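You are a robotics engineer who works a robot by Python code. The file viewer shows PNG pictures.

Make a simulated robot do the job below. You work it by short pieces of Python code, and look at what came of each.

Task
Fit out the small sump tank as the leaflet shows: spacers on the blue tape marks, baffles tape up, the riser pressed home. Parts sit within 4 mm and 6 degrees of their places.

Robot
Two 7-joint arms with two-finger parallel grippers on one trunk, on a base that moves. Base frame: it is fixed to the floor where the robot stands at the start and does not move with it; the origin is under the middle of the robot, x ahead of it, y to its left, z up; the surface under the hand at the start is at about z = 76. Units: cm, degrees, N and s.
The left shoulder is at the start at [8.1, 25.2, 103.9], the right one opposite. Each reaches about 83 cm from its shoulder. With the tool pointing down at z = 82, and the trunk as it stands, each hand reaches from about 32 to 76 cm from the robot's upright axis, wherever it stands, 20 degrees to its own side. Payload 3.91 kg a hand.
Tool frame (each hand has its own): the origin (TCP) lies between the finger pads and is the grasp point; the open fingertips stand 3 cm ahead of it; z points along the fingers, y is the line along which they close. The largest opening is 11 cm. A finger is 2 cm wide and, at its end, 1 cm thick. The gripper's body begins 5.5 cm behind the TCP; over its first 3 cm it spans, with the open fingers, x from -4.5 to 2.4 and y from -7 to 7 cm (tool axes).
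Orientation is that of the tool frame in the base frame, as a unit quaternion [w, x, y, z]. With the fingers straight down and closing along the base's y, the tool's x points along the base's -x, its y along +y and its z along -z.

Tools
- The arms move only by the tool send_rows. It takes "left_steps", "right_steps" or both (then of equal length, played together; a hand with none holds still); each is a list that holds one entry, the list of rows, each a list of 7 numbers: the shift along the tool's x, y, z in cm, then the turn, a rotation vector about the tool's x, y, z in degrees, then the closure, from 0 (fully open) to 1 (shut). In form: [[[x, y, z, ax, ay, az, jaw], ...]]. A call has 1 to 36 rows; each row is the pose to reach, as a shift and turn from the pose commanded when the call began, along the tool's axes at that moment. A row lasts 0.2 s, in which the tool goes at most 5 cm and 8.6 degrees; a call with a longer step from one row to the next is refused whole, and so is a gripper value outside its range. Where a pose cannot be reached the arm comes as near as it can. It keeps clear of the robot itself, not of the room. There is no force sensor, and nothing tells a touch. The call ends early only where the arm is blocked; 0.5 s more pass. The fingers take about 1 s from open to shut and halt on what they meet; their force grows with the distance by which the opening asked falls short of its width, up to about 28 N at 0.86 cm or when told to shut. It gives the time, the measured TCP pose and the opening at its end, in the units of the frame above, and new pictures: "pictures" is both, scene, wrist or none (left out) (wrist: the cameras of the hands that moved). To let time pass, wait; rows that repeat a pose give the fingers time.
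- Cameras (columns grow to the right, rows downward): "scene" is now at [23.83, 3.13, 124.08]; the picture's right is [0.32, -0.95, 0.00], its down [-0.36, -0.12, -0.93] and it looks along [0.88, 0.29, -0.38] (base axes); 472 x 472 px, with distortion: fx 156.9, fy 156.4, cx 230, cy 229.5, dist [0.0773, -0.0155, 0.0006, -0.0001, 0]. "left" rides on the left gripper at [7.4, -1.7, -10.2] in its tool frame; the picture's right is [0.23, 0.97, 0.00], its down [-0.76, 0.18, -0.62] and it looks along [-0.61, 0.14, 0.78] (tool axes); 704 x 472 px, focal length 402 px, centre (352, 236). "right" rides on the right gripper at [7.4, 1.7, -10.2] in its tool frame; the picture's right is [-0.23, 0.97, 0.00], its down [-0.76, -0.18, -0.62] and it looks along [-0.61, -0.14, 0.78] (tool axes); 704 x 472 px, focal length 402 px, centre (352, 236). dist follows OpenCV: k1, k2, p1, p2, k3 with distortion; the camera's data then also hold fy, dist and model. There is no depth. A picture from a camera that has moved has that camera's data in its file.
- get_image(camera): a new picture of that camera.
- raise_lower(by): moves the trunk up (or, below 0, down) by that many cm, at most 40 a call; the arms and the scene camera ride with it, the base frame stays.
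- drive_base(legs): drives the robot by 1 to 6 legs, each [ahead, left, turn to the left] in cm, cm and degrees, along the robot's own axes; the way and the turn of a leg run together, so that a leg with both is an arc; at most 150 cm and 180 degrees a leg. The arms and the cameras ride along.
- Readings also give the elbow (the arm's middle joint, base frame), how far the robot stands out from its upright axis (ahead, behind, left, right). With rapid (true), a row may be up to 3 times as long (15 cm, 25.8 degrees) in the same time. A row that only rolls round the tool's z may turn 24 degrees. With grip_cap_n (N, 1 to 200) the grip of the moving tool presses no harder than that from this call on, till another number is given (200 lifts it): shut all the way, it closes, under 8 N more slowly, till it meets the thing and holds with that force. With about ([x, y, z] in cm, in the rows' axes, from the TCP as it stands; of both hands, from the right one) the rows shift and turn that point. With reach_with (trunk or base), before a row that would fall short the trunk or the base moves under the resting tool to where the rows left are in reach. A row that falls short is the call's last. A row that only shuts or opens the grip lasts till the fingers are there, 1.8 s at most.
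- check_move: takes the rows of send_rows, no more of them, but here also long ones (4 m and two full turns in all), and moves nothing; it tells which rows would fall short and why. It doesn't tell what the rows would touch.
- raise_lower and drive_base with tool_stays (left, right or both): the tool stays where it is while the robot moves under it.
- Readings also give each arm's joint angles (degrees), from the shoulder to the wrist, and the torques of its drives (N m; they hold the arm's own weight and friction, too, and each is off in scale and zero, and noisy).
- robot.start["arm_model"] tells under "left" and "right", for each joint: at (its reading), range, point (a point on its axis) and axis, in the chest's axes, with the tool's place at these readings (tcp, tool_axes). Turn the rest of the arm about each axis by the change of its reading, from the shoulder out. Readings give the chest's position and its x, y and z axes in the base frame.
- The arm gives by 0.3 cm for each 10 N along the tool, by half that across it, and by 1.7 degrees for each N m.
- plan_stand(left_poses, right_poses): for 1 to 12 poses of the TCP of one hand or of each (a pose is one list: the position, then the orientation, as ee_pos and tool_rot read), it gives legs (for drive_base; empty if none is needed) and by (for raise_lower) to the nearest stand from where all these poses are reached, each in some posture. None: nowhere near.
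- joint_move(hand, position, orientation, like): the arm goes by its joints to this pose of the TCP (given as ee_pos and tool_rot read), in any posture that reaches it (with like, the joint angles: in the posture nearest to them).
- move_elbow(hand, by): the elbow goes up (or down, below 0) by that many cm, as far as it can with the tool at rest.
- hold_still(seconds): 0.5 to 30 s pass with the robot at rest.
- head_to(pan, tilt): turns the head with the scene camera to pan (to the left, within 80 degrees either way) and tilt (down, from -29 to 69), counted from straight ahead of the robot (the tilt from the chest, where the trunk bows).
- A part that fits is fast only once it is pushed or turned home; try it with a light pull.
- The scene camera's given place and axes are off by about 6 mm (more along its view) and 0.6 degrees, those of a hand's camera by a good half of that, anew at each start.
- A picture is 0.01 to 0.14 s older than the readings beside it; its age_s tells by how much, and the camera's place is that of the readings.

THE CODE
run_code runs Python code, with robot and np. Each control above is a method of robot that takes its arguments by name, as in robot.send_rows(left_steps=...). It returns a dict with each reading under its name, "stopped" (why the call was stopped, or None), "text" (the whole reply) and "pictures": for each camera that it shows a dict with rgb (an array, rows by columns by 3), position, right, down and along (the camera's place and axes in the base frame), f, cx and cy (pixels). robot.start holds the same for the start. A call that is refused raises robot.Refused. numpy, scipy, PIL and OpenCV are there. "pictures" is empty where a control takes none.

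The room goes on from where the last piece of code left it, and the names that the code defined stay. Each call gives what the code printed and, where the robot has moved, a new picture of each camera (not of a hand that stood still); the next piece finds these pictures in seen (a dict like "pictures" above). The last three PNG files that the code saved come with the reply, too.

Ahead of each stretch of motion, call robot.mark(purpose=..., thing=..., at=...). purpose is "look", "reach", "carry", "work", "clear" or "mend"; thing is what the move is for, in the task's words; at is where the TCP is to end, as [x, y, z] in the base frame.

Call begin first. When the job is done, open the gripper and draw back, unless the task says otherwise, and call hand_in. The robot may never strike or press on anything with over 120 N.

Request:
begin()

```text
The code runs in /workdir/runs/start0.
time: 0.0
left_ee_pos: [35.41, 45.92, 108.71]
left_tool_rot: [0.001, 0.0, 1.0, 0.0]
left_finger_gap: 10.97
left_joint angles: [49.1, 117.4, 7.7, 110.0, 124.0, -101.7, 21.8]
left_joint torques: [5.35, 10.23, 5.63, -2.85, -0.1, 0.03, -0.16]
left_elbow: [6.8, 54.62, 119.82]
right_ee_pos: [36.28, 4.81, 115.25]
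right_tool_rot: [0.0, 0.0, 1.0, 0.0]
right_finger_gap: 11.0
right_joint angles: [150.3, 0.2, -64.1, 85.5, -62.7, 115.2, -82.3]
right_joint torques: [14.39, 4.5, 6.93, -1.8, -0.03, -0.05, -0.11]
right_elbow: [37.41, -22.88, 120.02]
trunk travel left (down, up): [-30.0, 21.4]
robot x, y, heading: [0.07, -0.16, 0.1]
stands out: [44.6, 31.6, 62.2, 31.7]
chest position: [6.44, 0.08, 104.96]
chest axes: [[0.8328, 0.0, -0.5536], [0.0, 1.0, 0.0], [0.5536, 0.0, 0.8328]]
head pan, tilt: [18.6, 22.2]
at 0 s; pictures: scene, right, left
```

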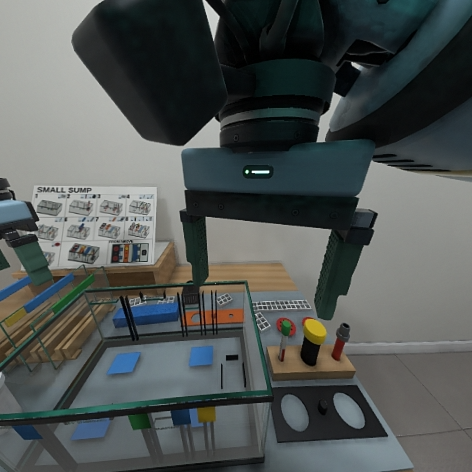

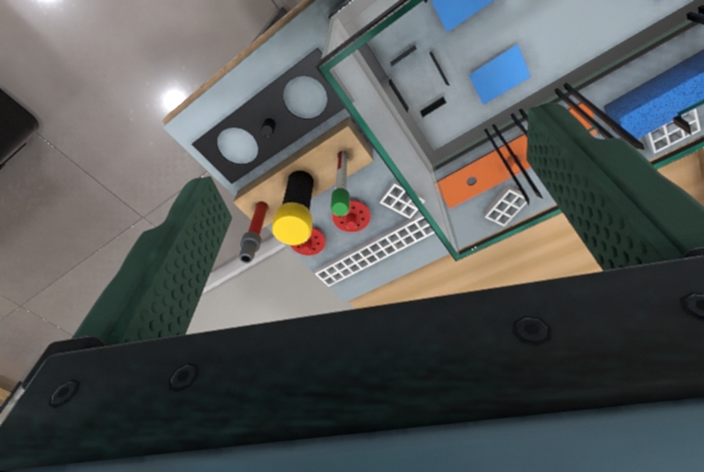

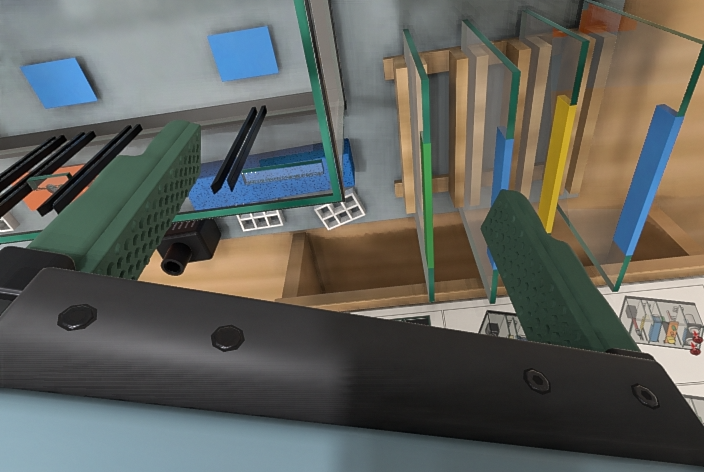

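```python
from PIL import Image
import cv2, json
print(robot.start.keys())
for k,v in robot.start['pictures'].items():
    print(k, {a:(b if a!='rgb' else b.shape) for a,b in v.items()})
print(robot.start['arm_model'])
def save(im,name,s=1,box=None):
    a=im['rgb'] if isinstance(im,dict) else im
    I=Image.fromarray(np.asarray(a).astype(np.uint8))
    if box: I=I.crop(box)
    I=I.resize((int(I.width*s),int(I.height*s)),Image.BICUBIC)
    I.save(name)
P0=robot.start['pictures']
save(P0['scene'],'a.png',7,(20,175,180,280))
save(P0['scene'],'b.png',3,(0,240,472,472))
print(robot.start['text'])
```

```text
dict_keys(['stopped', 'text', 'time', 'left_ee_pos', 'left_tool_rot', 'left_finger_gap', 'left_joint angles', 'left_joint torques', 'left_elbow', 'right_ee_pos', 'right_tool_rot', 'right_finger_gap', 'right_joint angles', 'right_joint torques', 'right_elbow', 'trunk travel left (down, up)', 'robot x, y, heading', 'stands out', 'chest position', 'chest axes', 'head pan, tilt', 'pictures', 'arm_model'])
scene {'position': array([ 23.83,   3.13, 124.08]), 'right': array([ 0.3184, -0.9479,  0.    ]), 'down': array([-0.3584, -0.1204, -0.9258]), 'along': array([ 0.8776,  0.2948, -0.378 ]), 'f': 156.9, 'cx': 230.0, 'cy': 229.5, 'fy': 156.4, 'dist': array([ 0.0773, -0.0155,  0.0006, -0.0001,  0.    ]), 'model': 'radial', 'age_s': 0.028, 'rgb': (472, 472, 3)}
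right {'position': array([ 28.8 ,   6.53, 125.55]), 'right': array([ 2.266e-01,  9.740e-01, -4.000e-04]), 'down': array([ 0.7599, -0.1765,  0.6257]), 'along': array([ 0.6093, -0.1421, -0.7801]), 'f': 402.4, 'cx': 352.0, 'cy': 236.0, 'age_s': 0.045, 'rgb': (472, 704, 3)}
left {'position': array([ 27.77,  44.22, 119.08]), 'right': array([-2.293e-01,  9.733e-01,  7.000e-04]), 'down': array([0.761 , 0.1788, 0.6236]), 'along': array([ 0.6069,  0.1435, -0.7818]), 'f': 402.4, 'cx': 352.0, 'cy': 236.0, 'age_s': 0.023, 'rgb': (472, 704, 3)}
{'left': {'at': [49.09, 117.43, 7.73, 110.03, 123.95, -101.73, 21.82], 'range': [[-66.0, 170.0], [-23.0, 147.0], [-147.0, 147.0], [2.0, 144.0], [-164.0, 164.0], [-115.0, 115.0], [-172.0, 172.0]], 'point': [[2.0, 18.2, 0.0], [2.0, 25.2, 0.0], [-1.48, 34.06, 3.01], [-7.91, 54.55, 12.52], [-1.98, 53.43, 20.84], [11.47, 45.86, 34.92], [14.52, 45.86, 30.34]], 'axis': [[0.0, -1.0, 0.0], [0.6549, 0.0, 0.7557], [0.3481, -0.8876, -0.3017], [0.7527, 0.4565, -0.4744], [-0.6442, 0.3622, -0.6736], [-0.3078, -0.9291, -0.2051], [-0.5546, 0.0, 0.8321]], 'slides': [False, False, False, False, False, False, False], 'tcp': [22.01, 45.86, 19.1], 'tool_axes': [[-0.8321, -0.0019, -0.5546], [-0.0015, 1.0, -0.0011], [0.5546, 0.0, -0.8321]]}, 'right': {'at': [150.26, 0.24, -64.14, 85.54, -62.65, 115.16, -82.3], 'range': [[-66.0, 170.0], [-23.0, 147.0], [-147.0, 147.0], [2.0, 144.0], [-164.0, 164.0], [-115.0, 115.0], [-172.0, 172.0]], 'point': [[2.0, -18.2, 0.0], [2.0, -25.2, 0.0], [6.95, -25.24, 8.67], [17.38, -22.64, 29.56], [15.63, -14.05, 34.92], [8.59, 4.69, 40.9], [11.64, 4.69, 36.32]], 'axis': [[0.0, -1.0, 0.0], [0.8683, 0.0, -0.496], [0.496, -0.0042, 0.8683], [-0.7823, -0.4362, 0.4448], [-0.3372, 0.8968, 0.2864], [-0.8246, -0.1346, -0.5494], [0.5545, 0.0002, -0.8322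]], 'slides': [False, False, False, False, False, False, False], 'tcp': [19.12, 4.69, 25.09], 'tool_axes': [[-0.8322, -0.0006, -0.5545], [-0.0006, 1.0, -0.0002], [0.5545, 0.0002, -0.8322]]}}
time: 0.0
left_ee_pos: [35.41, 45.92, 108.71]
left_tool_rot: [0.001, 0.0, 1.0, 0.0]
left_finger_gap: 10.97
left_joint angles: [49.1, 117.4, 7.7, 110.0, 124.0, -101.7, 21.8]
left_joint torques: [5.35, 10.23, 5.63, -2.85, -0.1, 0.03, -0.16]
left_elbow: [6.8, 54.62, 119.82]
right_ee_pos: [36.28, 4.81, 115.25]
right_tool_rot: [0.0, 0.0, 1.0, 0.0]
right_finger_gap: 11.0
right_joint angles: [150.3, 0.2, -64.1, 85.5, -62.7, 115.2, -82.3]
right_joint torques: [14.39, 4.5, 6.93, -1.8, -0.03, -0.05, -0.11]
right_elbow: [37.41, -22.88, 120.02]
trunk travel left (down, up): [-30.0, 21.4]
robot x, y, heading: [0.07, -0.16, 0.1]
stands out: [44.6, 31.6, 62.2, 31.7]
chest position: [6.44, 0.08, 104.96]
chest axes: [[0.8328, 0.0, -0.5536], [0.0, 1.0, 0.0], [0.5536, 0.0, 0.8328]]
head pan, tilt: [18.6, 22.2]
at 0 s; pictures: a.png, b.png
```

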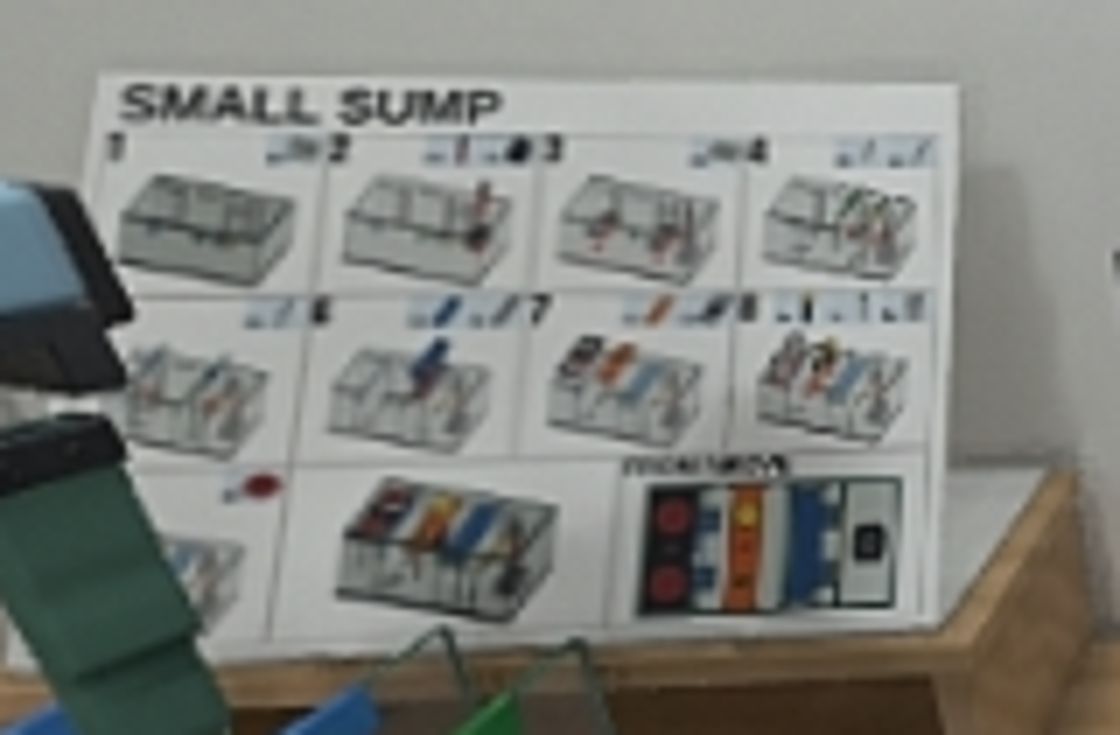

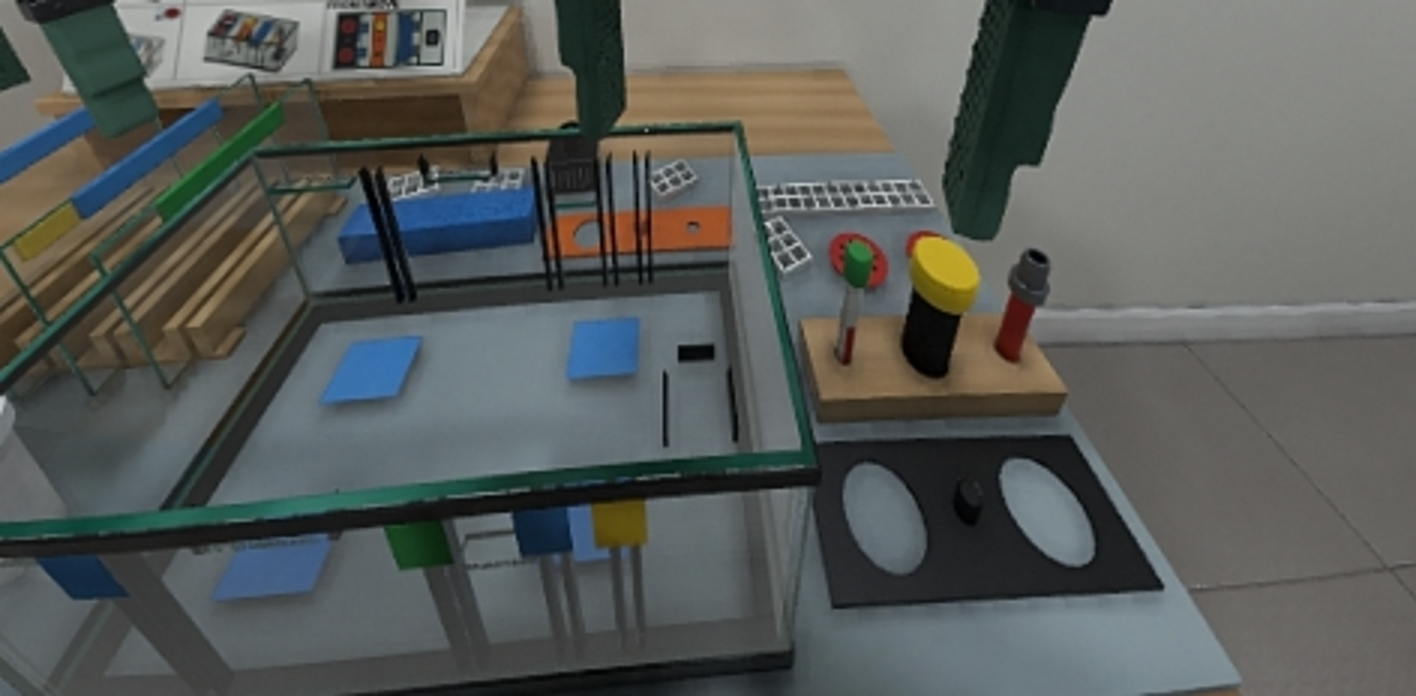

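```python
robot.mark(purpose="look", thing="sump tank and its parts", at=[35.4,45.9,108.7])
r=robot.head_to(pan=35,tilt=40)
print(r['text'])
S1=r['pictures']['scene']
print({a:(b if a!='rgb' else b.shape) for a,b in S1.items()})
save(S1,'a.png',3)
save(P0['left'],'b.png',2)
save(P0['right'],'c.png',2)
```

```text
time: 1.1
left_ee_pos: [35.41, 45.92, 108.71]
left_tool_rot: [0.001, 0.0, 1.0, 0.0]
left_finger_gap: 10.97
left_joint angles: [49.1, 117.4, 7.7, 110.0, 124.0, -101.7, 21.8]
left_joint torques: [5.16, 10.24, 5.6, -2.87, -0.08, 0.02, -0.17]
left_elbow: [6.8, 54.62, 119.82]
right_ee_pos: [36.28, 4.81, 115.25]
right_tool_rot: [0.0, 0.0, 1.0, 0.0]
right_finger_gap: 11.0
right_joint angles: [150.3, 0.2, -64.1, 85.5, -62.7, 115.2, -82.3]
right_joint torques: [14.62, 4.35, 6.88, -1.88, -0.03, 0.03, -0.12]
right_elbow: [37.41, -22.88, 120.02]
trunk travel left (down, up): [-30.0, 21.4]
robot x, y, heading: [0.07, -0.16, 0.1]
stands out: [44.6, 31.6, 62.2, 31.7]
chest position: [6.44, 0.08, 104.96]
chest axes: [[0.8328, 0.0, -0.5536], [0.0, 1.0, 0.0], [0.5536, 0.0, 0.8328]]
head pan, tilt: [24.5, 28.7]
cut short: leg 1
{'position': array([ 23.26,   3.99, 122.99]), 'right': array([ 0.4153, -0.9097,  0.    ]), 'down': array([-0.4364, -0.1992, -0.8774]), 'along': array([ 0.7982,  0.3644, -0.4798]), 'f': 156.9, 'cx': 230.0, 'cy': 229.5, 'fy': 156.4, 'dist': array([ 0.0773, -0.0155,  0.0006, -0.0001,  0.    ]), 'model': 'radial', 'age_s': 0.04, 'rgb': (472, 472, 3)}
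at 1 s; pictures: scene, a.png, b.png, c.png
```

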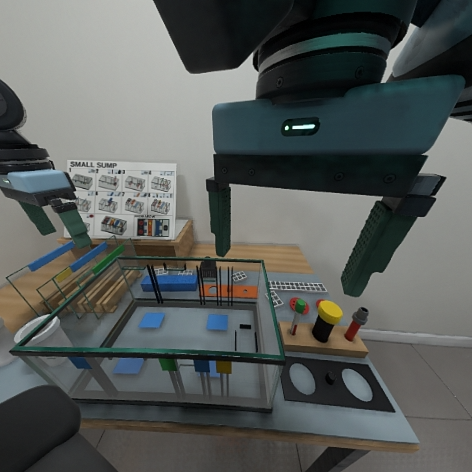

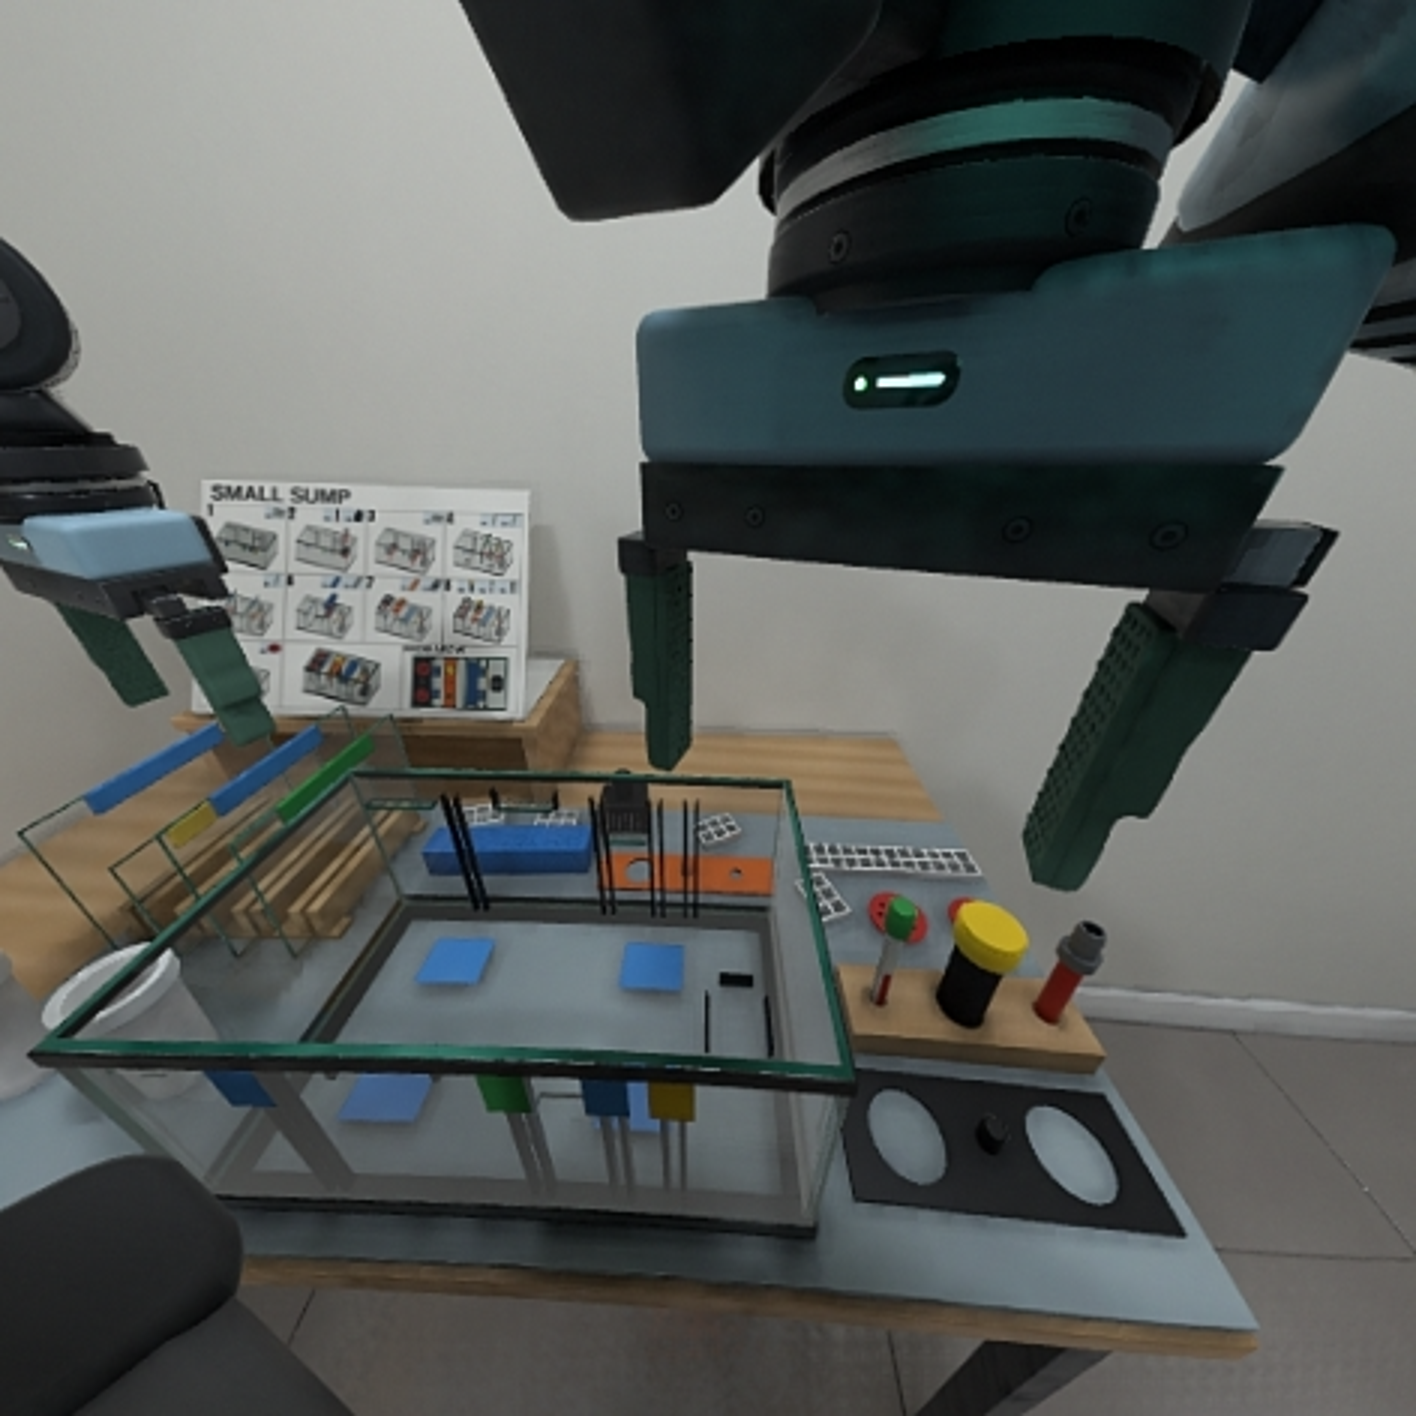

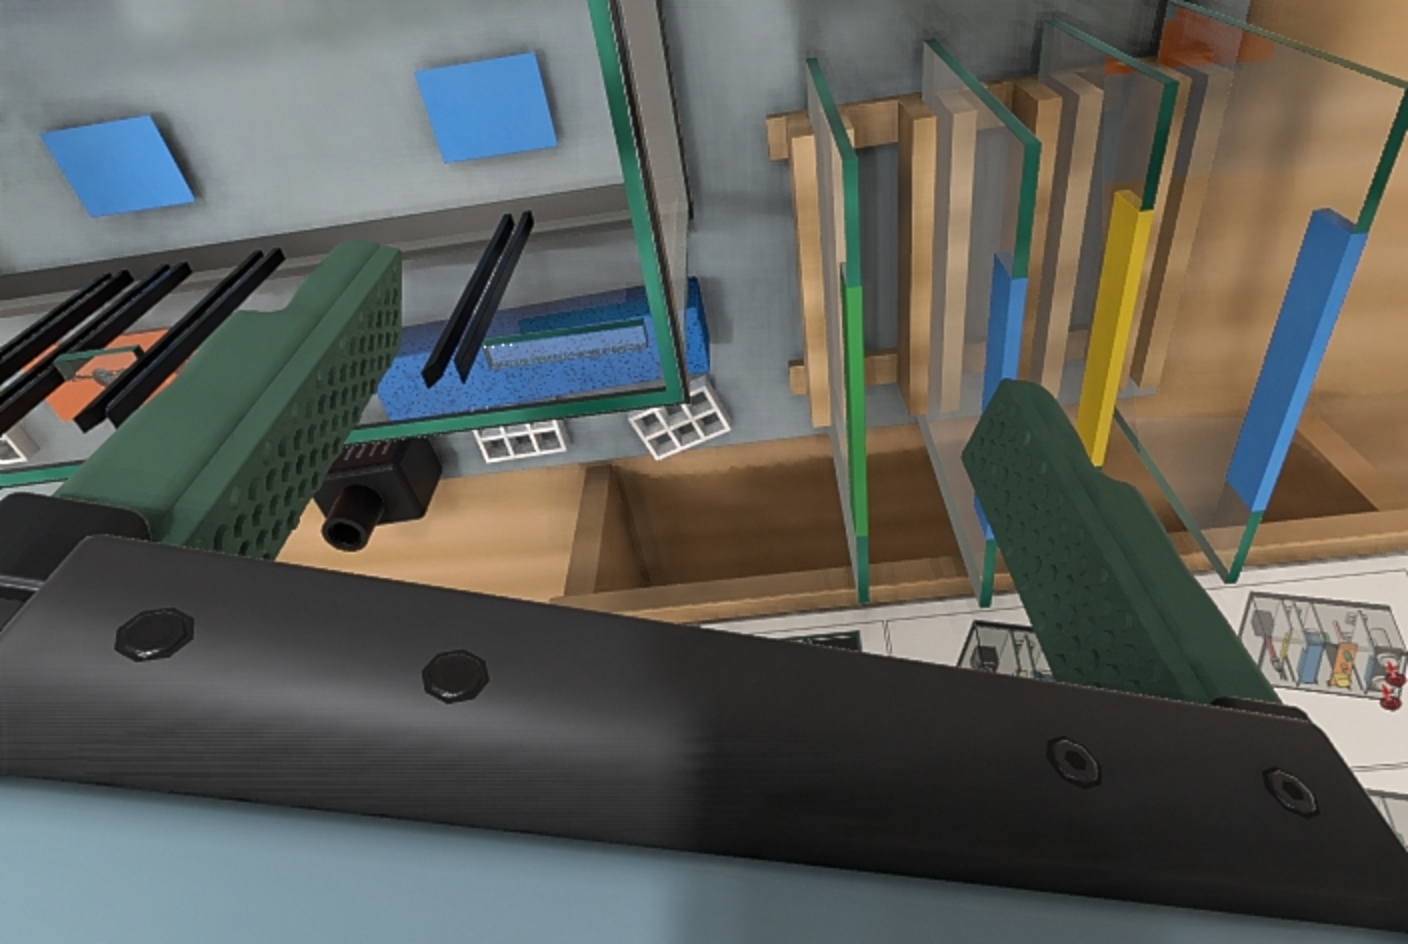

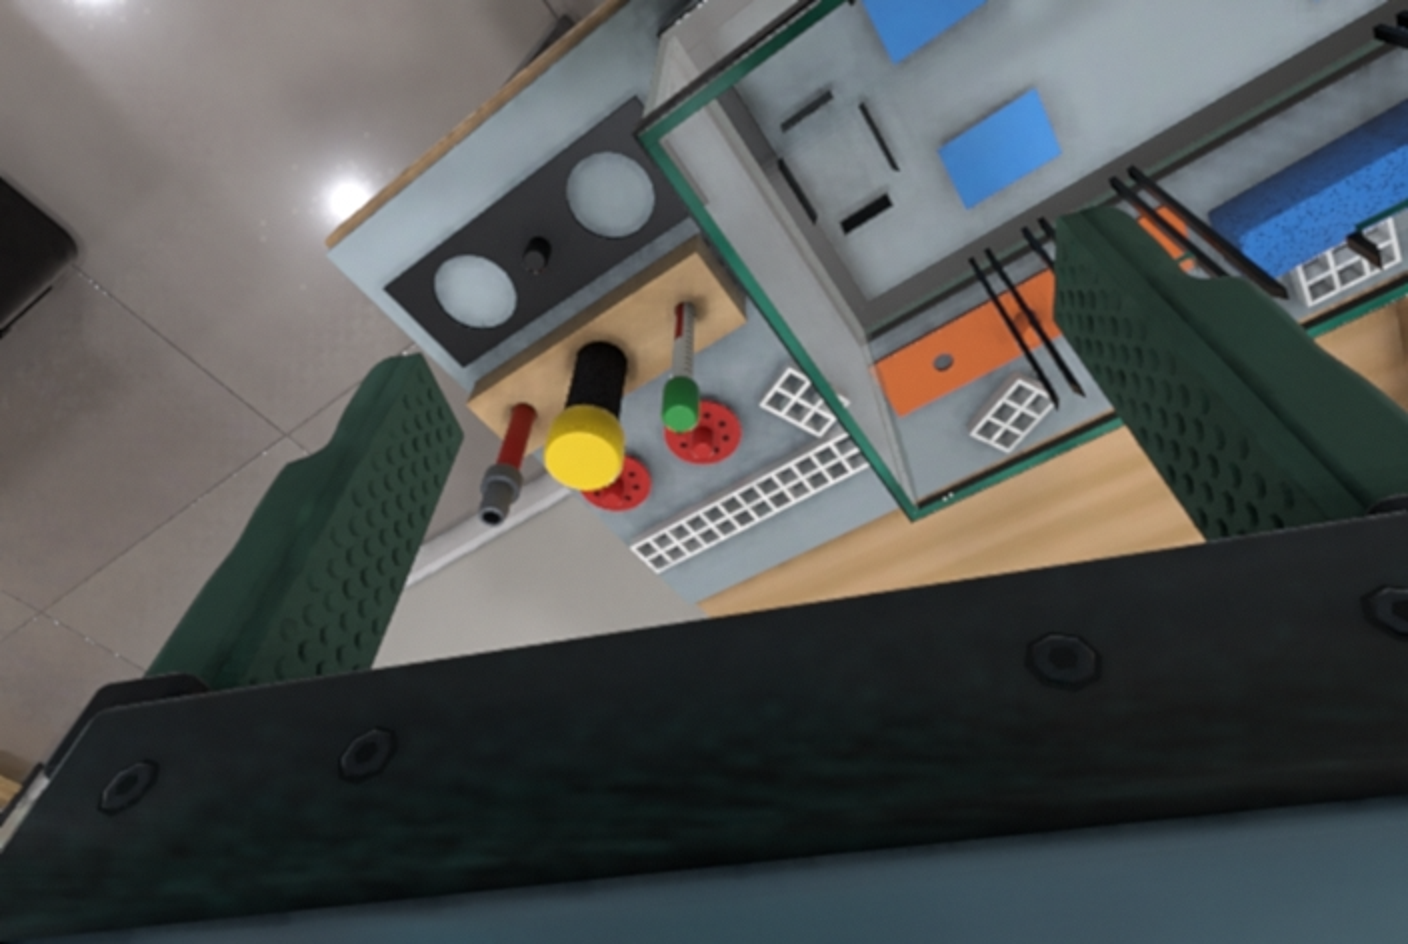

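```python
from scipy.spatial.transform import Rotation as Rot, Slerp
from scipy.optimize import least_squares
def ray(c,u,v):
    if 'dist' in c and c['dist'] is not None:
        K=np.array([[c['f'],0,c['cx']],[0,c.get('fy',c['f']),c['cy']],[0,0,1]])
        x,y=cv2.undistortPointsIter(np.array([[[u,v]]],float),K,np.array(c['dist'],float),None,None,(3,100,1e-9))[0,0]
    else:
        x=(u-c['cx'])/c['f']; y=(v-c['cy'])/c['f']
    d=np.array(c['along'])+x*np.array(c['right'])+y*np.array(c['down'])
    return np.array(c['position'],float), d/np.linalg.norm(d)
def onz(c,u,v,z):
    o,d=ray(c,u,v); return o+d*(z-o[2])/d[2]
def proj(c,p):
    p=np.atleast_2d(np.array(p,float))-np.array(c['position'])
    X=p@np.array(c['right']);Y=p@np.array(c['down']);Z=p@np.array(c['along'])
    x=X/Z;y=Y/Z
    if 'dist' in c and c['dist'] is not None:
        k1,k2,p1,p2,k3=c['dist']; r2=x*x+y*y; s=1+k1*r2+k2*r2**2+k3*r2**3
        x,y=x*s+2*p1*x*y+p2*(r2+2*x*x), y*s+p1*(r2+2*y*y)+2*p2*x*y
    o=np.stack([c['f']*x+c['cx'],c.get('fy',c['f'])*y+c['cy']],1)
    return o[0] if len(o)==1 else o
def tri(obs):
    A=np.zeros((3,3));b=np.zeros(3);R=[]
    for c,u,v in obs:
        o,d=ray(c,u,v);M=np.eye(3)-np.outer(d,d);A+=M;b+=M@o;R.append((o,d))
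    p=np.linalg.solve(A,b)
    return p,[round(float(np.linalg.norm(np.cross(p-o,d))),2) for o,d in R]
np.set_printoptions(precision=2,suppress=True,linewidth=160)
S0=P0['scene'];L0=P0['left'];R0=P0['right']
print('tank far-left top',tri([(S1,352/3,772/3),(L0,684/2,399/2)]))
print('tank far-right top',tri([(S1,790/3,780/3),(R0,914/2,518/2)]))
print('tank near-right top',tri([(S1,853/3,1076/3),(R0,640/2,133/2)]))
print('blue far-left',tri([(S1,456/3,960/3),(L0,486/2,108/2)]))
print('blue far-right',tri([(S1,652/3,967/3),(L0,118/2,165/2),(R0,1000/2,148/2)]))
print('yellow',tri([(S1,992/3,928/3),(R0,583/2,455/2)]))
print('table corner',tri([(S1,1256/3,1328/3),(R0,328/2,247/2)]))
print('pump top',tri([(S1,623/3,772/3),(L0,344/2,531/2)]))
print('leaflet 9?',tri([(S1,404/3,703/3),(L0,858/2,633/2)]))
print('tank near-left top', onz(S1,32/3,1053/3,93))
```

```text
tank far-left top (array([43.11, 47.19, 94.82]), [0.32, 0.32])
tank far-right top (array([60.01, 10.56, 93.06]), [0.44, 0.44])
tank near-right top (array([36.32,  2.24, 96.96]), [0.32, 0.32])
blue far-left (array([40.23, 36.39, 77.49]), [0.23, 0.23])
blue far-right (array([46.65, 19.08, 78.41]), [0.6, 0.36, 0.59])
yellow (array([54.85, -6.88, 88.71]), [0.18, 0.18])
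table corner (array([ 42.81, -20.01,  79.76]), [0.23, 0.23])
pump top (array([62.93, 31.38, 85.08]), [0.12, 0.12])
leaflet 9? (array([56.55, 59.04, 92.2 ]), [0.33, 0.33])
tank near-left top [22.15 41.69 93.  ]
at 1 s; pictures: none, as the robot has not moved
```

```python
def onplane(c,u,v,p0,n):
    o,d=ray(c,u,v); return o+d*((np.array(p0)-o)@n)/(d@n)
th=np.radians(24.5)
ex=np.array([np.cos(th),np.sin(th),0]);ey=np.array([-np.sin(th),np.cos(th),0]);ez=np.array([0,0,1.])
for tilt in (0,10,20,30):
    t=np.radians(tilt); n=-ex*np.cos(t)+ez*np.sin(t)
    C=[onplane(S1,u/3,v/3,[56.55,59.04,92.2],n) for u,v in [(526,720),(192,713),(203,480),(530,490)]]
    print(tilt,[c.round(1) for c in C],[round(np.linalg.norm(C[i]-C[(i+1)%4]),1) for i in range(4)])
import inspect
print([m for m in dir(robot) if not m.startswith('_')])
```

```text
0 [array([62.6, 45.8, 89.2]), array([45.9, 82.5, 90.5]), array([ 51.7,  69.6, 117.4]), array([ 64.8,  41. , 117.3])] [np.float64(40.3), np.float64(30.4), np.float64(31.4), np.float64(28.6)]
10 [array([62.2, 45.4, 89.5]), array([45.8, 82.1, 90.6]), array([ 54.1,  75. , 116.9]), array([ 68.2,  44. , 116.8])] [np.float64(40.2), np.float64(28.5), np.float64(34.0), np.float64(28.0)]
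20 [array([61.9, 45.1, 89.7]), array([45.6, 81.7, 90.8]), array([ 56.5,  80.5, 116.4]), array([ 71.6,  47.1, 116.3])] [np.float64(40.1), np.float64(27.9), np.float64(36.6), np.float64(28.4)]
30 [array([61.6, 44.8, 90. ]), array([45.6, 81.4, 90.9]), array([ 59.1,  86.5, 115.9]), array([ 75.4,  50.5, 115.8])] [np.float64(40.0), np.float64(28.9), np.float64(39.5), np.float64(29.8)]
['Refused', 'start']
at 1 s; pictures: none, as the robot has not moved
```

```python
RD=np.diag([-1.,1,-1])
def Rt(yaw,pitch=0,roll=0):
    return Rot.from_euler('z',yaw,degrees=True).as_matrix()@Rot.from_euler('y',-pitch,degrees=True).as_matrix()@Rot.from_euler('x',roll,degrees=True).as_matrix()@RD
def q2R(q): return Rot.from_quat([q[1],q[2],q[3],q[0]]).as_matrix()
def R2q(R):
    q=Rot.from_matrix(R).as_quat(); return [float(q[3]),float(q[0]),float(q[1]),float(q[2])]
ST={}
LAST={'r':r}
def sync(r,hands=('left','right')):
    for h in hands:
        j=ST[h]['j'] if h in ST else 0.
        ST[h]={'p':np.array(r[h+'_ee_pos'],float),'R':q2R(r[h+'_tool_rot']),'j':j}
sync(r)
def ang(Ra,Rb): return np.degrees(Rot.from_matrix(Ra.T@Rb).magnitude())
def plan(h,wps,v=4.0,w=7.5,rnd=4.0,start=None,ease=True):
    """wps: list of (p,R,jaw[,v]) ; returns list of (p,R,jaw), corners rounded, eased"""
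    s=start or ST[h]
    K=[(s['p'],s['R'],s['j'],v)]
    for x in wps:
        p=K[-1][0] if x[0] is None else np.array(x[0],float)
        R=K[-1][1] if x[1] is None else x[1]
        j=K[-1][2] if (len(x)<3 or x[2] is None) else x[2]
        K.append((p,R,j,x[3] if len(x)>3 else v))
    def lerp(a,b,t):
        return (a[0]+(b[0]-a[0])*t, a[1]@Rot.from_rotvec(Rot.from_matrix(a[1].T@b[1]).as_rotvec()*t).as_matrix(), a[2]+(b[2]-a[2])*t, b[3])
    n=len(K)-1
    Ls=[max(np.linalg.norm(K[i+1][0]-K[i][0]),ang(K[i][1],K[i+1][1])*0.3,1e-6) for i in range(n)]
    rr=[0]+[min(rnd,Ls[i-1]*0.45,Ls[i]*0.45) for i in range(1,n)]+[0]
    D=[]
    for i in range(n):
        t0=rr[i]/Ls[i];t1=1-rr[i+1]/Ls[i]
        for t in np.linspace(t0,t1,40): D.append(lerp(K[i],K[i+1],t))
        if i<n-1 and rr[i+1]>0:
            a=lerp(K[i],K[i+1],t1);b=K[i+1];c=lerp(K[i+1],K[i+2],rr[i+1]/Ls[i+1])
            for t in np.linspace(0,1,20)[1:-1]:
                x=lerp(lerp(a,b,t),lerp(b,c,t),t); D.append((x[0],x[1],x[2],a[3]+(c[3]-a[3])*t))
    dt=np.array([max(np.linalg.norm(D[i+1][0]-D[i][0])/D[i+1][3],ang(D[i][1],D[i+1][1])/w,abs(D[i+1][2]-D[i][2])/0.25,1e-9) for i in range(len(D)-1)])
    T=np.r_[0,np.cumsum(dt)];tot=T[-1]
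    if ease and tot>2:
        N=int(np.ceil(tot+1.0)); wts=np.ones(N); wts[0]=wts[-1]=0.5
    else:
        N=max(1,int(np.ceil(tot))); wts=np.ones(N)
    ts=np.cumsum(wts)/wts.sum()*tot
    out=[]
    for t in ts:
        i=min(max(np.searchsorted(T,t)-1,0),len(D)-2)
        out.append(lerp(D[i],D[i+1],min(1,(t-T[i])/dt[i]))[:3])
    out[-1]=K[-1][:3]
    return out
def torows(s,tr):
    return [[*map(float,s['R'].T@(p-s['p'])),*map(float,np.degrees(Rot.from_matrix(s['R'].T@R).as_rotvec())),float(np.clip(j,0,1))] for p,R,j in tr]
def brief(r,hs=('left','right')):
    for h in hs:
        R=q2R(r[h+'_tool_rot'])
        print(h,'pos',np.array(r[h+'_ee_pos']),'err',np.array(r[h+'_ee_pos'])-ST[h]['p'],'ang',round(ang(R,ST[h]['R']),2),'gap',r[h+'_finger_gap'],'q',r[h+'_joint angles'],'tq',r[h+'_joint torques'],'elb',r[h+'_elbow'])
    print('t',r['time'],'stopped',r['stopped'],'chest',r['chest position'])
def run(tr,pics='wrist',quiet=False,**kw):
    """tr: dict hand->trajectory"""
    N=max(len(t) for t in tr.values())
    tr={h:t+[t[-1]]*(N-len(t)) for h,t in tr.items()}
    i=0
    while i<N:
        k=min(N,i+36)
        a={h+'_steps':[torows(ST[h],t[i:k])] for h,t in tr.items()}
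        if pics and k==N: a['pictures']=pics
        r=robot.send_rows(**a,**kw); LAST['r']=r
        for h,t in tr.items(): ST[h]={'p':t[k-1][0].copy(),'R':t[k-1][1].copy(),'j':t[k-1][2]}
        bad=r['stopped'] or any(np.linalg.norm(np.array(r[h+'_ee_pos'])-ST[h]['p'])>1.5 for h in tr)
        if bad:
            print('!!!',r['text']); brief(r,tr.keys()); sync(r,tr.keys()); r['bad']=True; return r
        i=k
    if not quiet: brief(r,tr.keys())
    r['bad']=False
    return r
def go(h,wps,pics='wrist',v=4.0,w=7.5,rnd=4.0,quiet=False,**kw):
    return run({h:plan(h,wps,v,w,rnd)},pics,quiet,**kw)
def chk(h,wps,**kw):
    tr=plan(h,wps,**kw)
    if len(tr)>36: tr=[tr[int(i)] for i in np.linspace(0,len(tr)-1,36)]
    r=robot.check_move(**{h+'_steps':[torows(ST[h],tr)]}); print(r['text']); return r
CAMT={'left':np.array([7.4,-1.7,-10.2]),'right':np.array([7.4,1.7,-10.2])}
Rv=Rt(21,34)
nrm=np.array([-0.788,-0.359,0.5])
p1=np.array([64.5,56.7,102])+33*nrm-Rv@CAMT['left']
p2=p1+19*ey
print(p1,p2)
chk('left',[(p1,Rv,0),(p2,Rv,0)])
```

```text
[ 48.94  50.68 114.18] [ 41.06  67.97 114.18]
every row is in reach
at 1 s; pictures: scene
```

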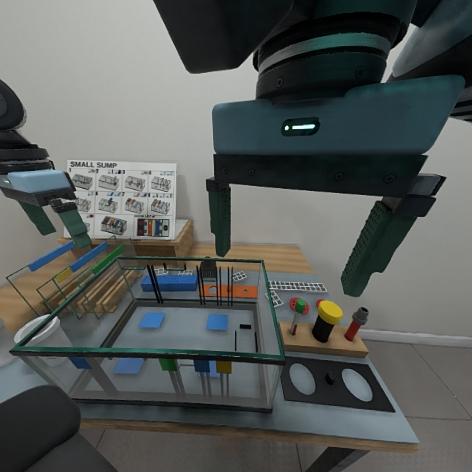

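```python
robot.mark(purpose="look", thing="leaflet", at=list(map(float,p1)))
r=go('left',[(p1,Rv,0)],pics='both')
L1=r['pictures']['left'];S2=r['pictures']['scene']
Image.fromarray(L1['rgb']).rotate(180).resize((1760,1180),Image.LANCZOS).save('a.png')
```

```text
left pos [ 48.95  50.56 114.27] err [ 0.01 -0.12  0.09] ang 0.41 gap 10.97 q [37.5, 122.7, 14.6, 99.6, 105.3, -73.6, 38.5] tq [7.28, 10.73, 6.2, -3.18, -0.44, 0.54, -0.2] elb [9.51, 52.9, 122.62]
t 2.9 stopped None chest [6.44, 0.09, 104.96]
at 3 s; pictures: scene, left, a.png
```

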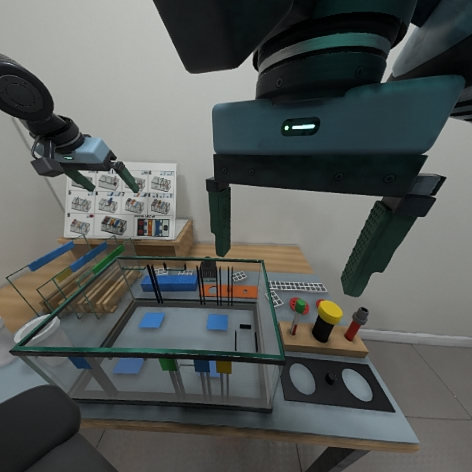

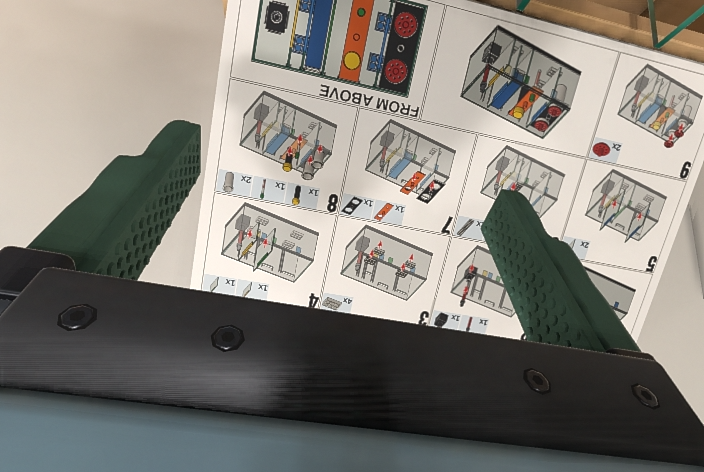

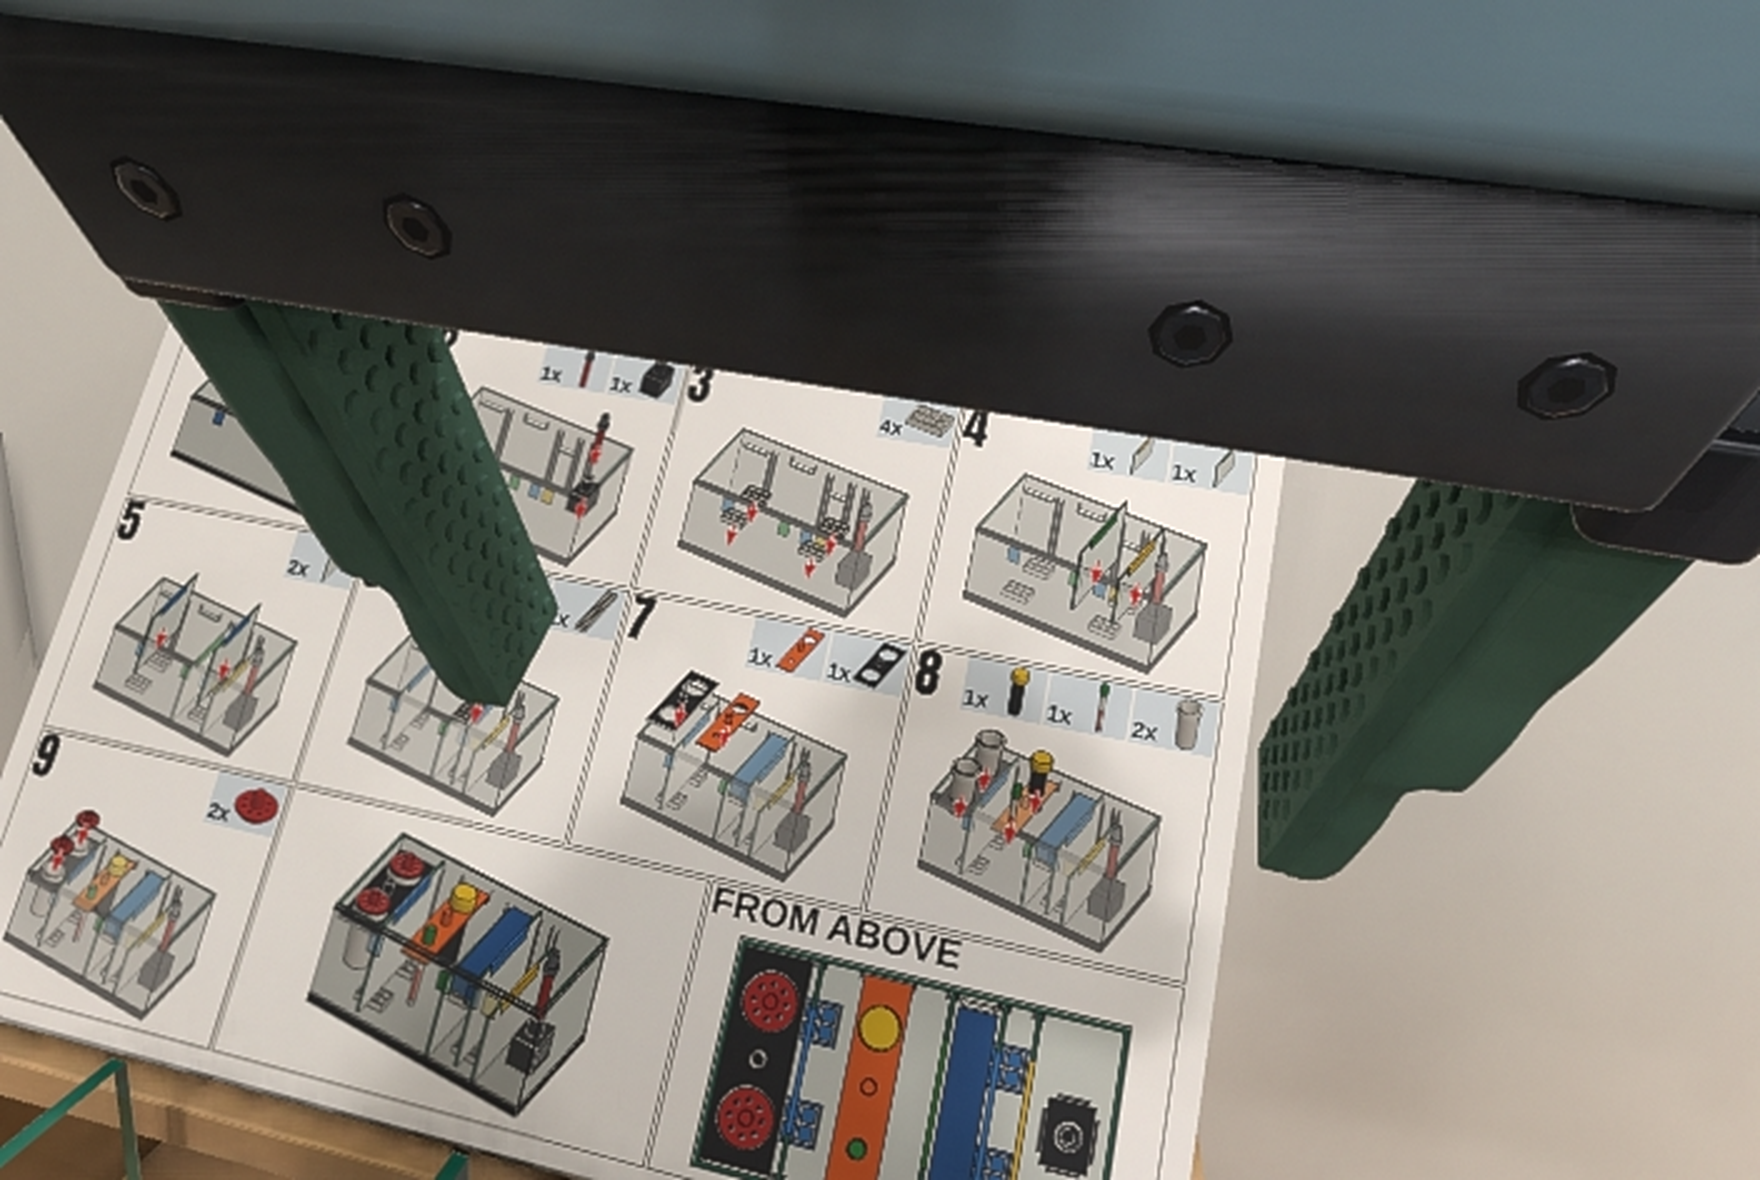

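```python
I=Image.fromarray(L1['rgb']).rotate(180)
def cr(I,box,s,name): I.crop(box).resize((int((box[2]-box[0])*s),int((box[3]-box[1])*s)),Image.LANCZOS).save(name)
cr(I,(250,140,510,280),6,'a.png')
cr(I,(240,230,500,390),6,'b.png')
cr(I,(110,320,480,472),4.5,'c.png')
```

```text
at 3 s; pictures: a.png, b.png, c.png
```

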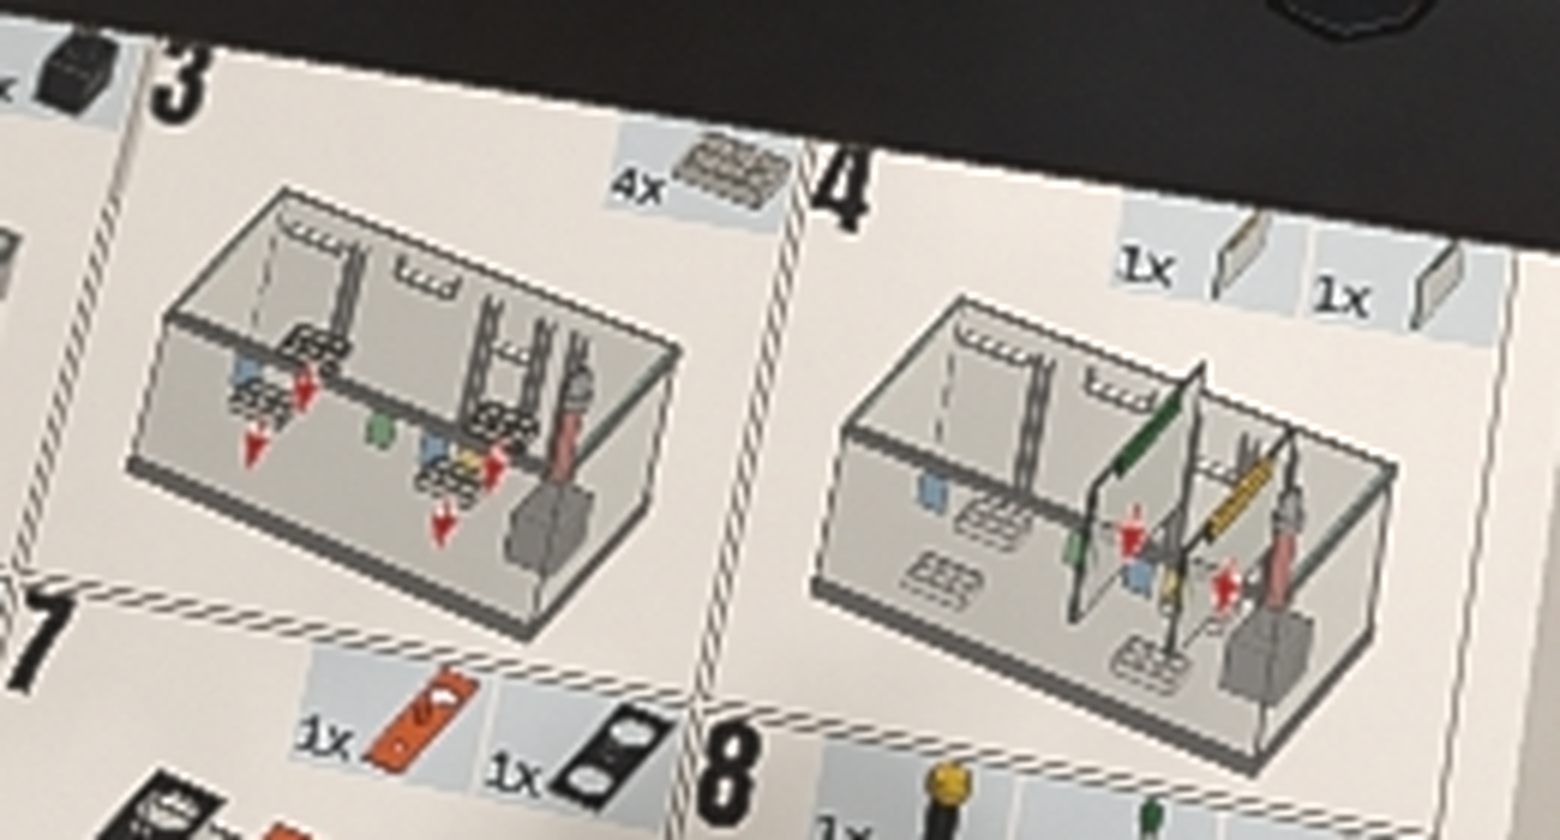

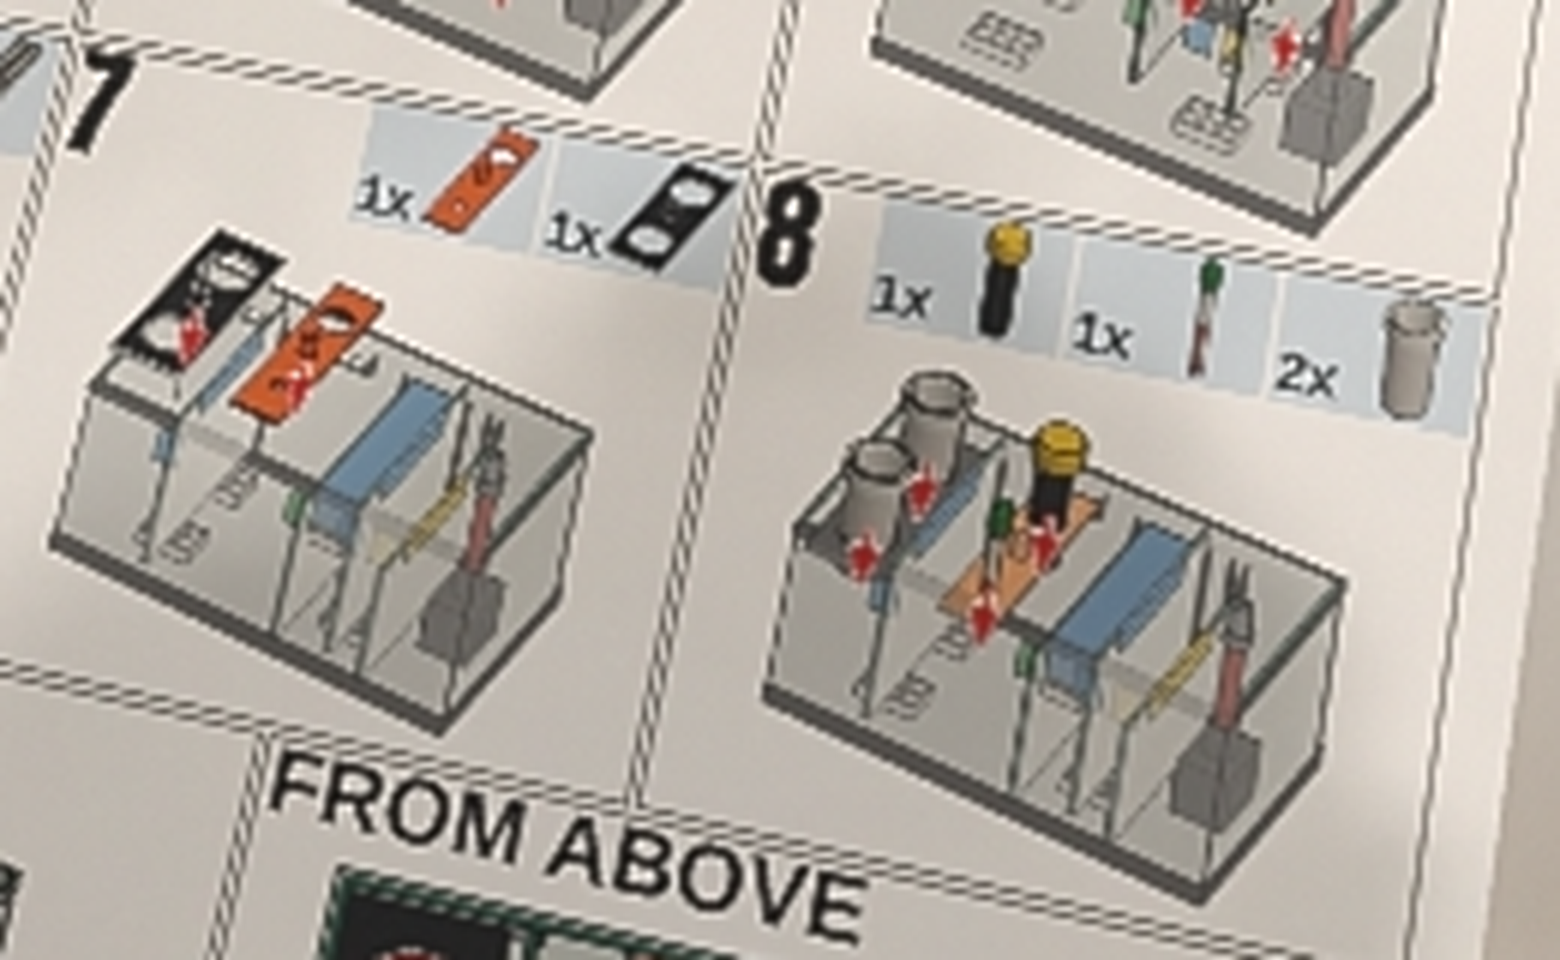

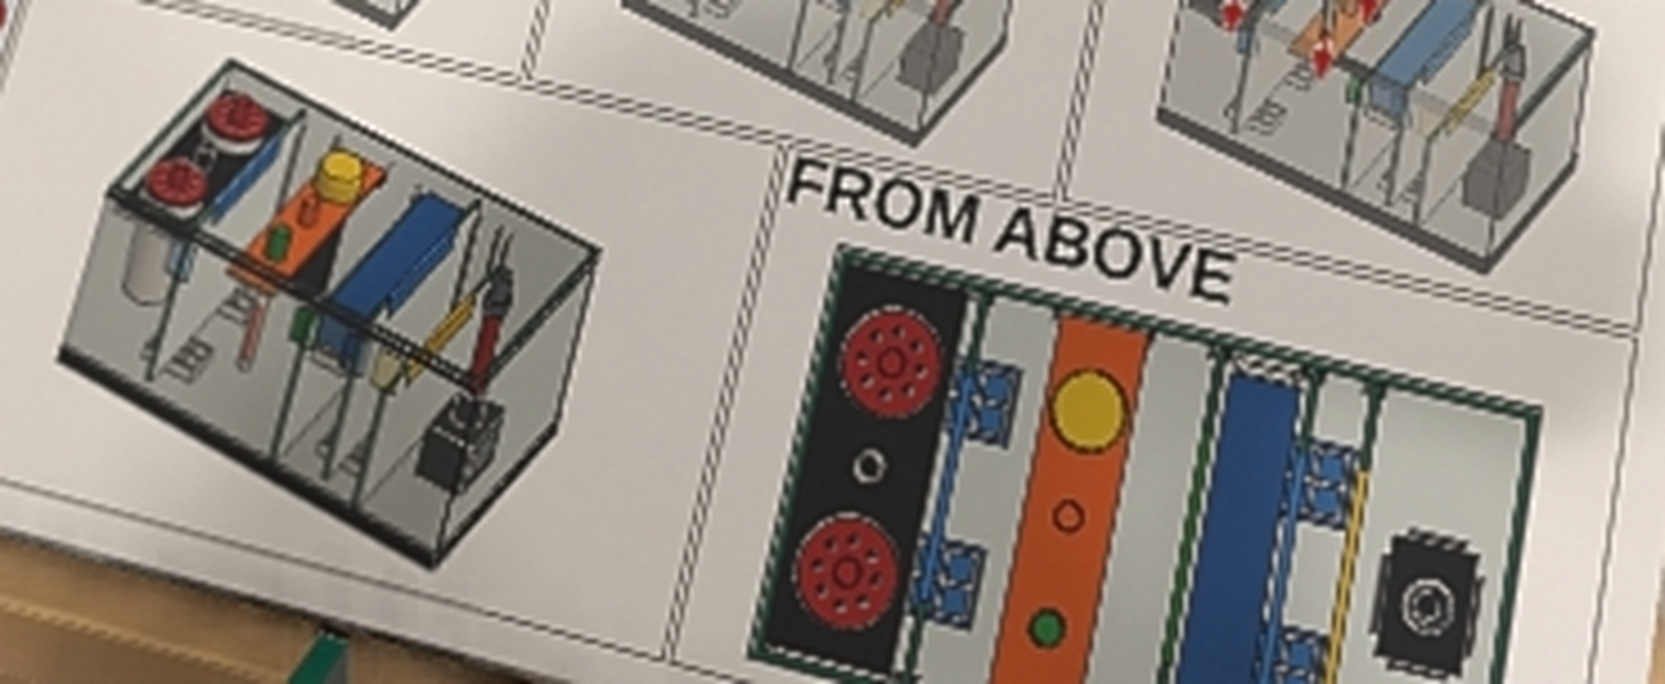

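```python
pj=onplane(L1,555,254,[56.55,59.04,92.2],nrm); print(pj)
print(tri([(L1,704-1283/2.5,472-458/2.5),(S2,0+176.3,0+172)]))
pj2=pj-1.0*ey
p2=pj2+27*nrm-Rv@CAMT['left']; print(p2)
robot.mark(purpose="look", thing="leaflet", at=list(map(float,p2)))
r=go('left',[(p2,Rv,0)],pics='both')
L2=r['pictures']['left'];S3=r['pictures']['scene']
I=Image.fromarray(L2['rgb']).rotate(180)
cr(I,(150,130,560,472),3.5,'a.png')
```

```text
[ 58.23  76.1  107.09]
(array([ 74.21,  50.34, 113.43]), [0.59, 0.59])
[ 47.81  71.32 116.27]
left pos [ 47.6   71.29 116.37] err [-0.21 -0.03  0.1 ] ang 0.1 gap 10.97 q [26.9, 117.5, 17.9, 58.1, 109.8, -78.3, -1.1] tq [8.32, 14.33, 5.21, -1.13, -0.18, 0.7, -0.13] elb [13.02, 54.23, 119.6]
t 4.7 stopped None chest [6.44, 0.08, 104.96]
at 5 s; pictures: scene, left, a.png
```

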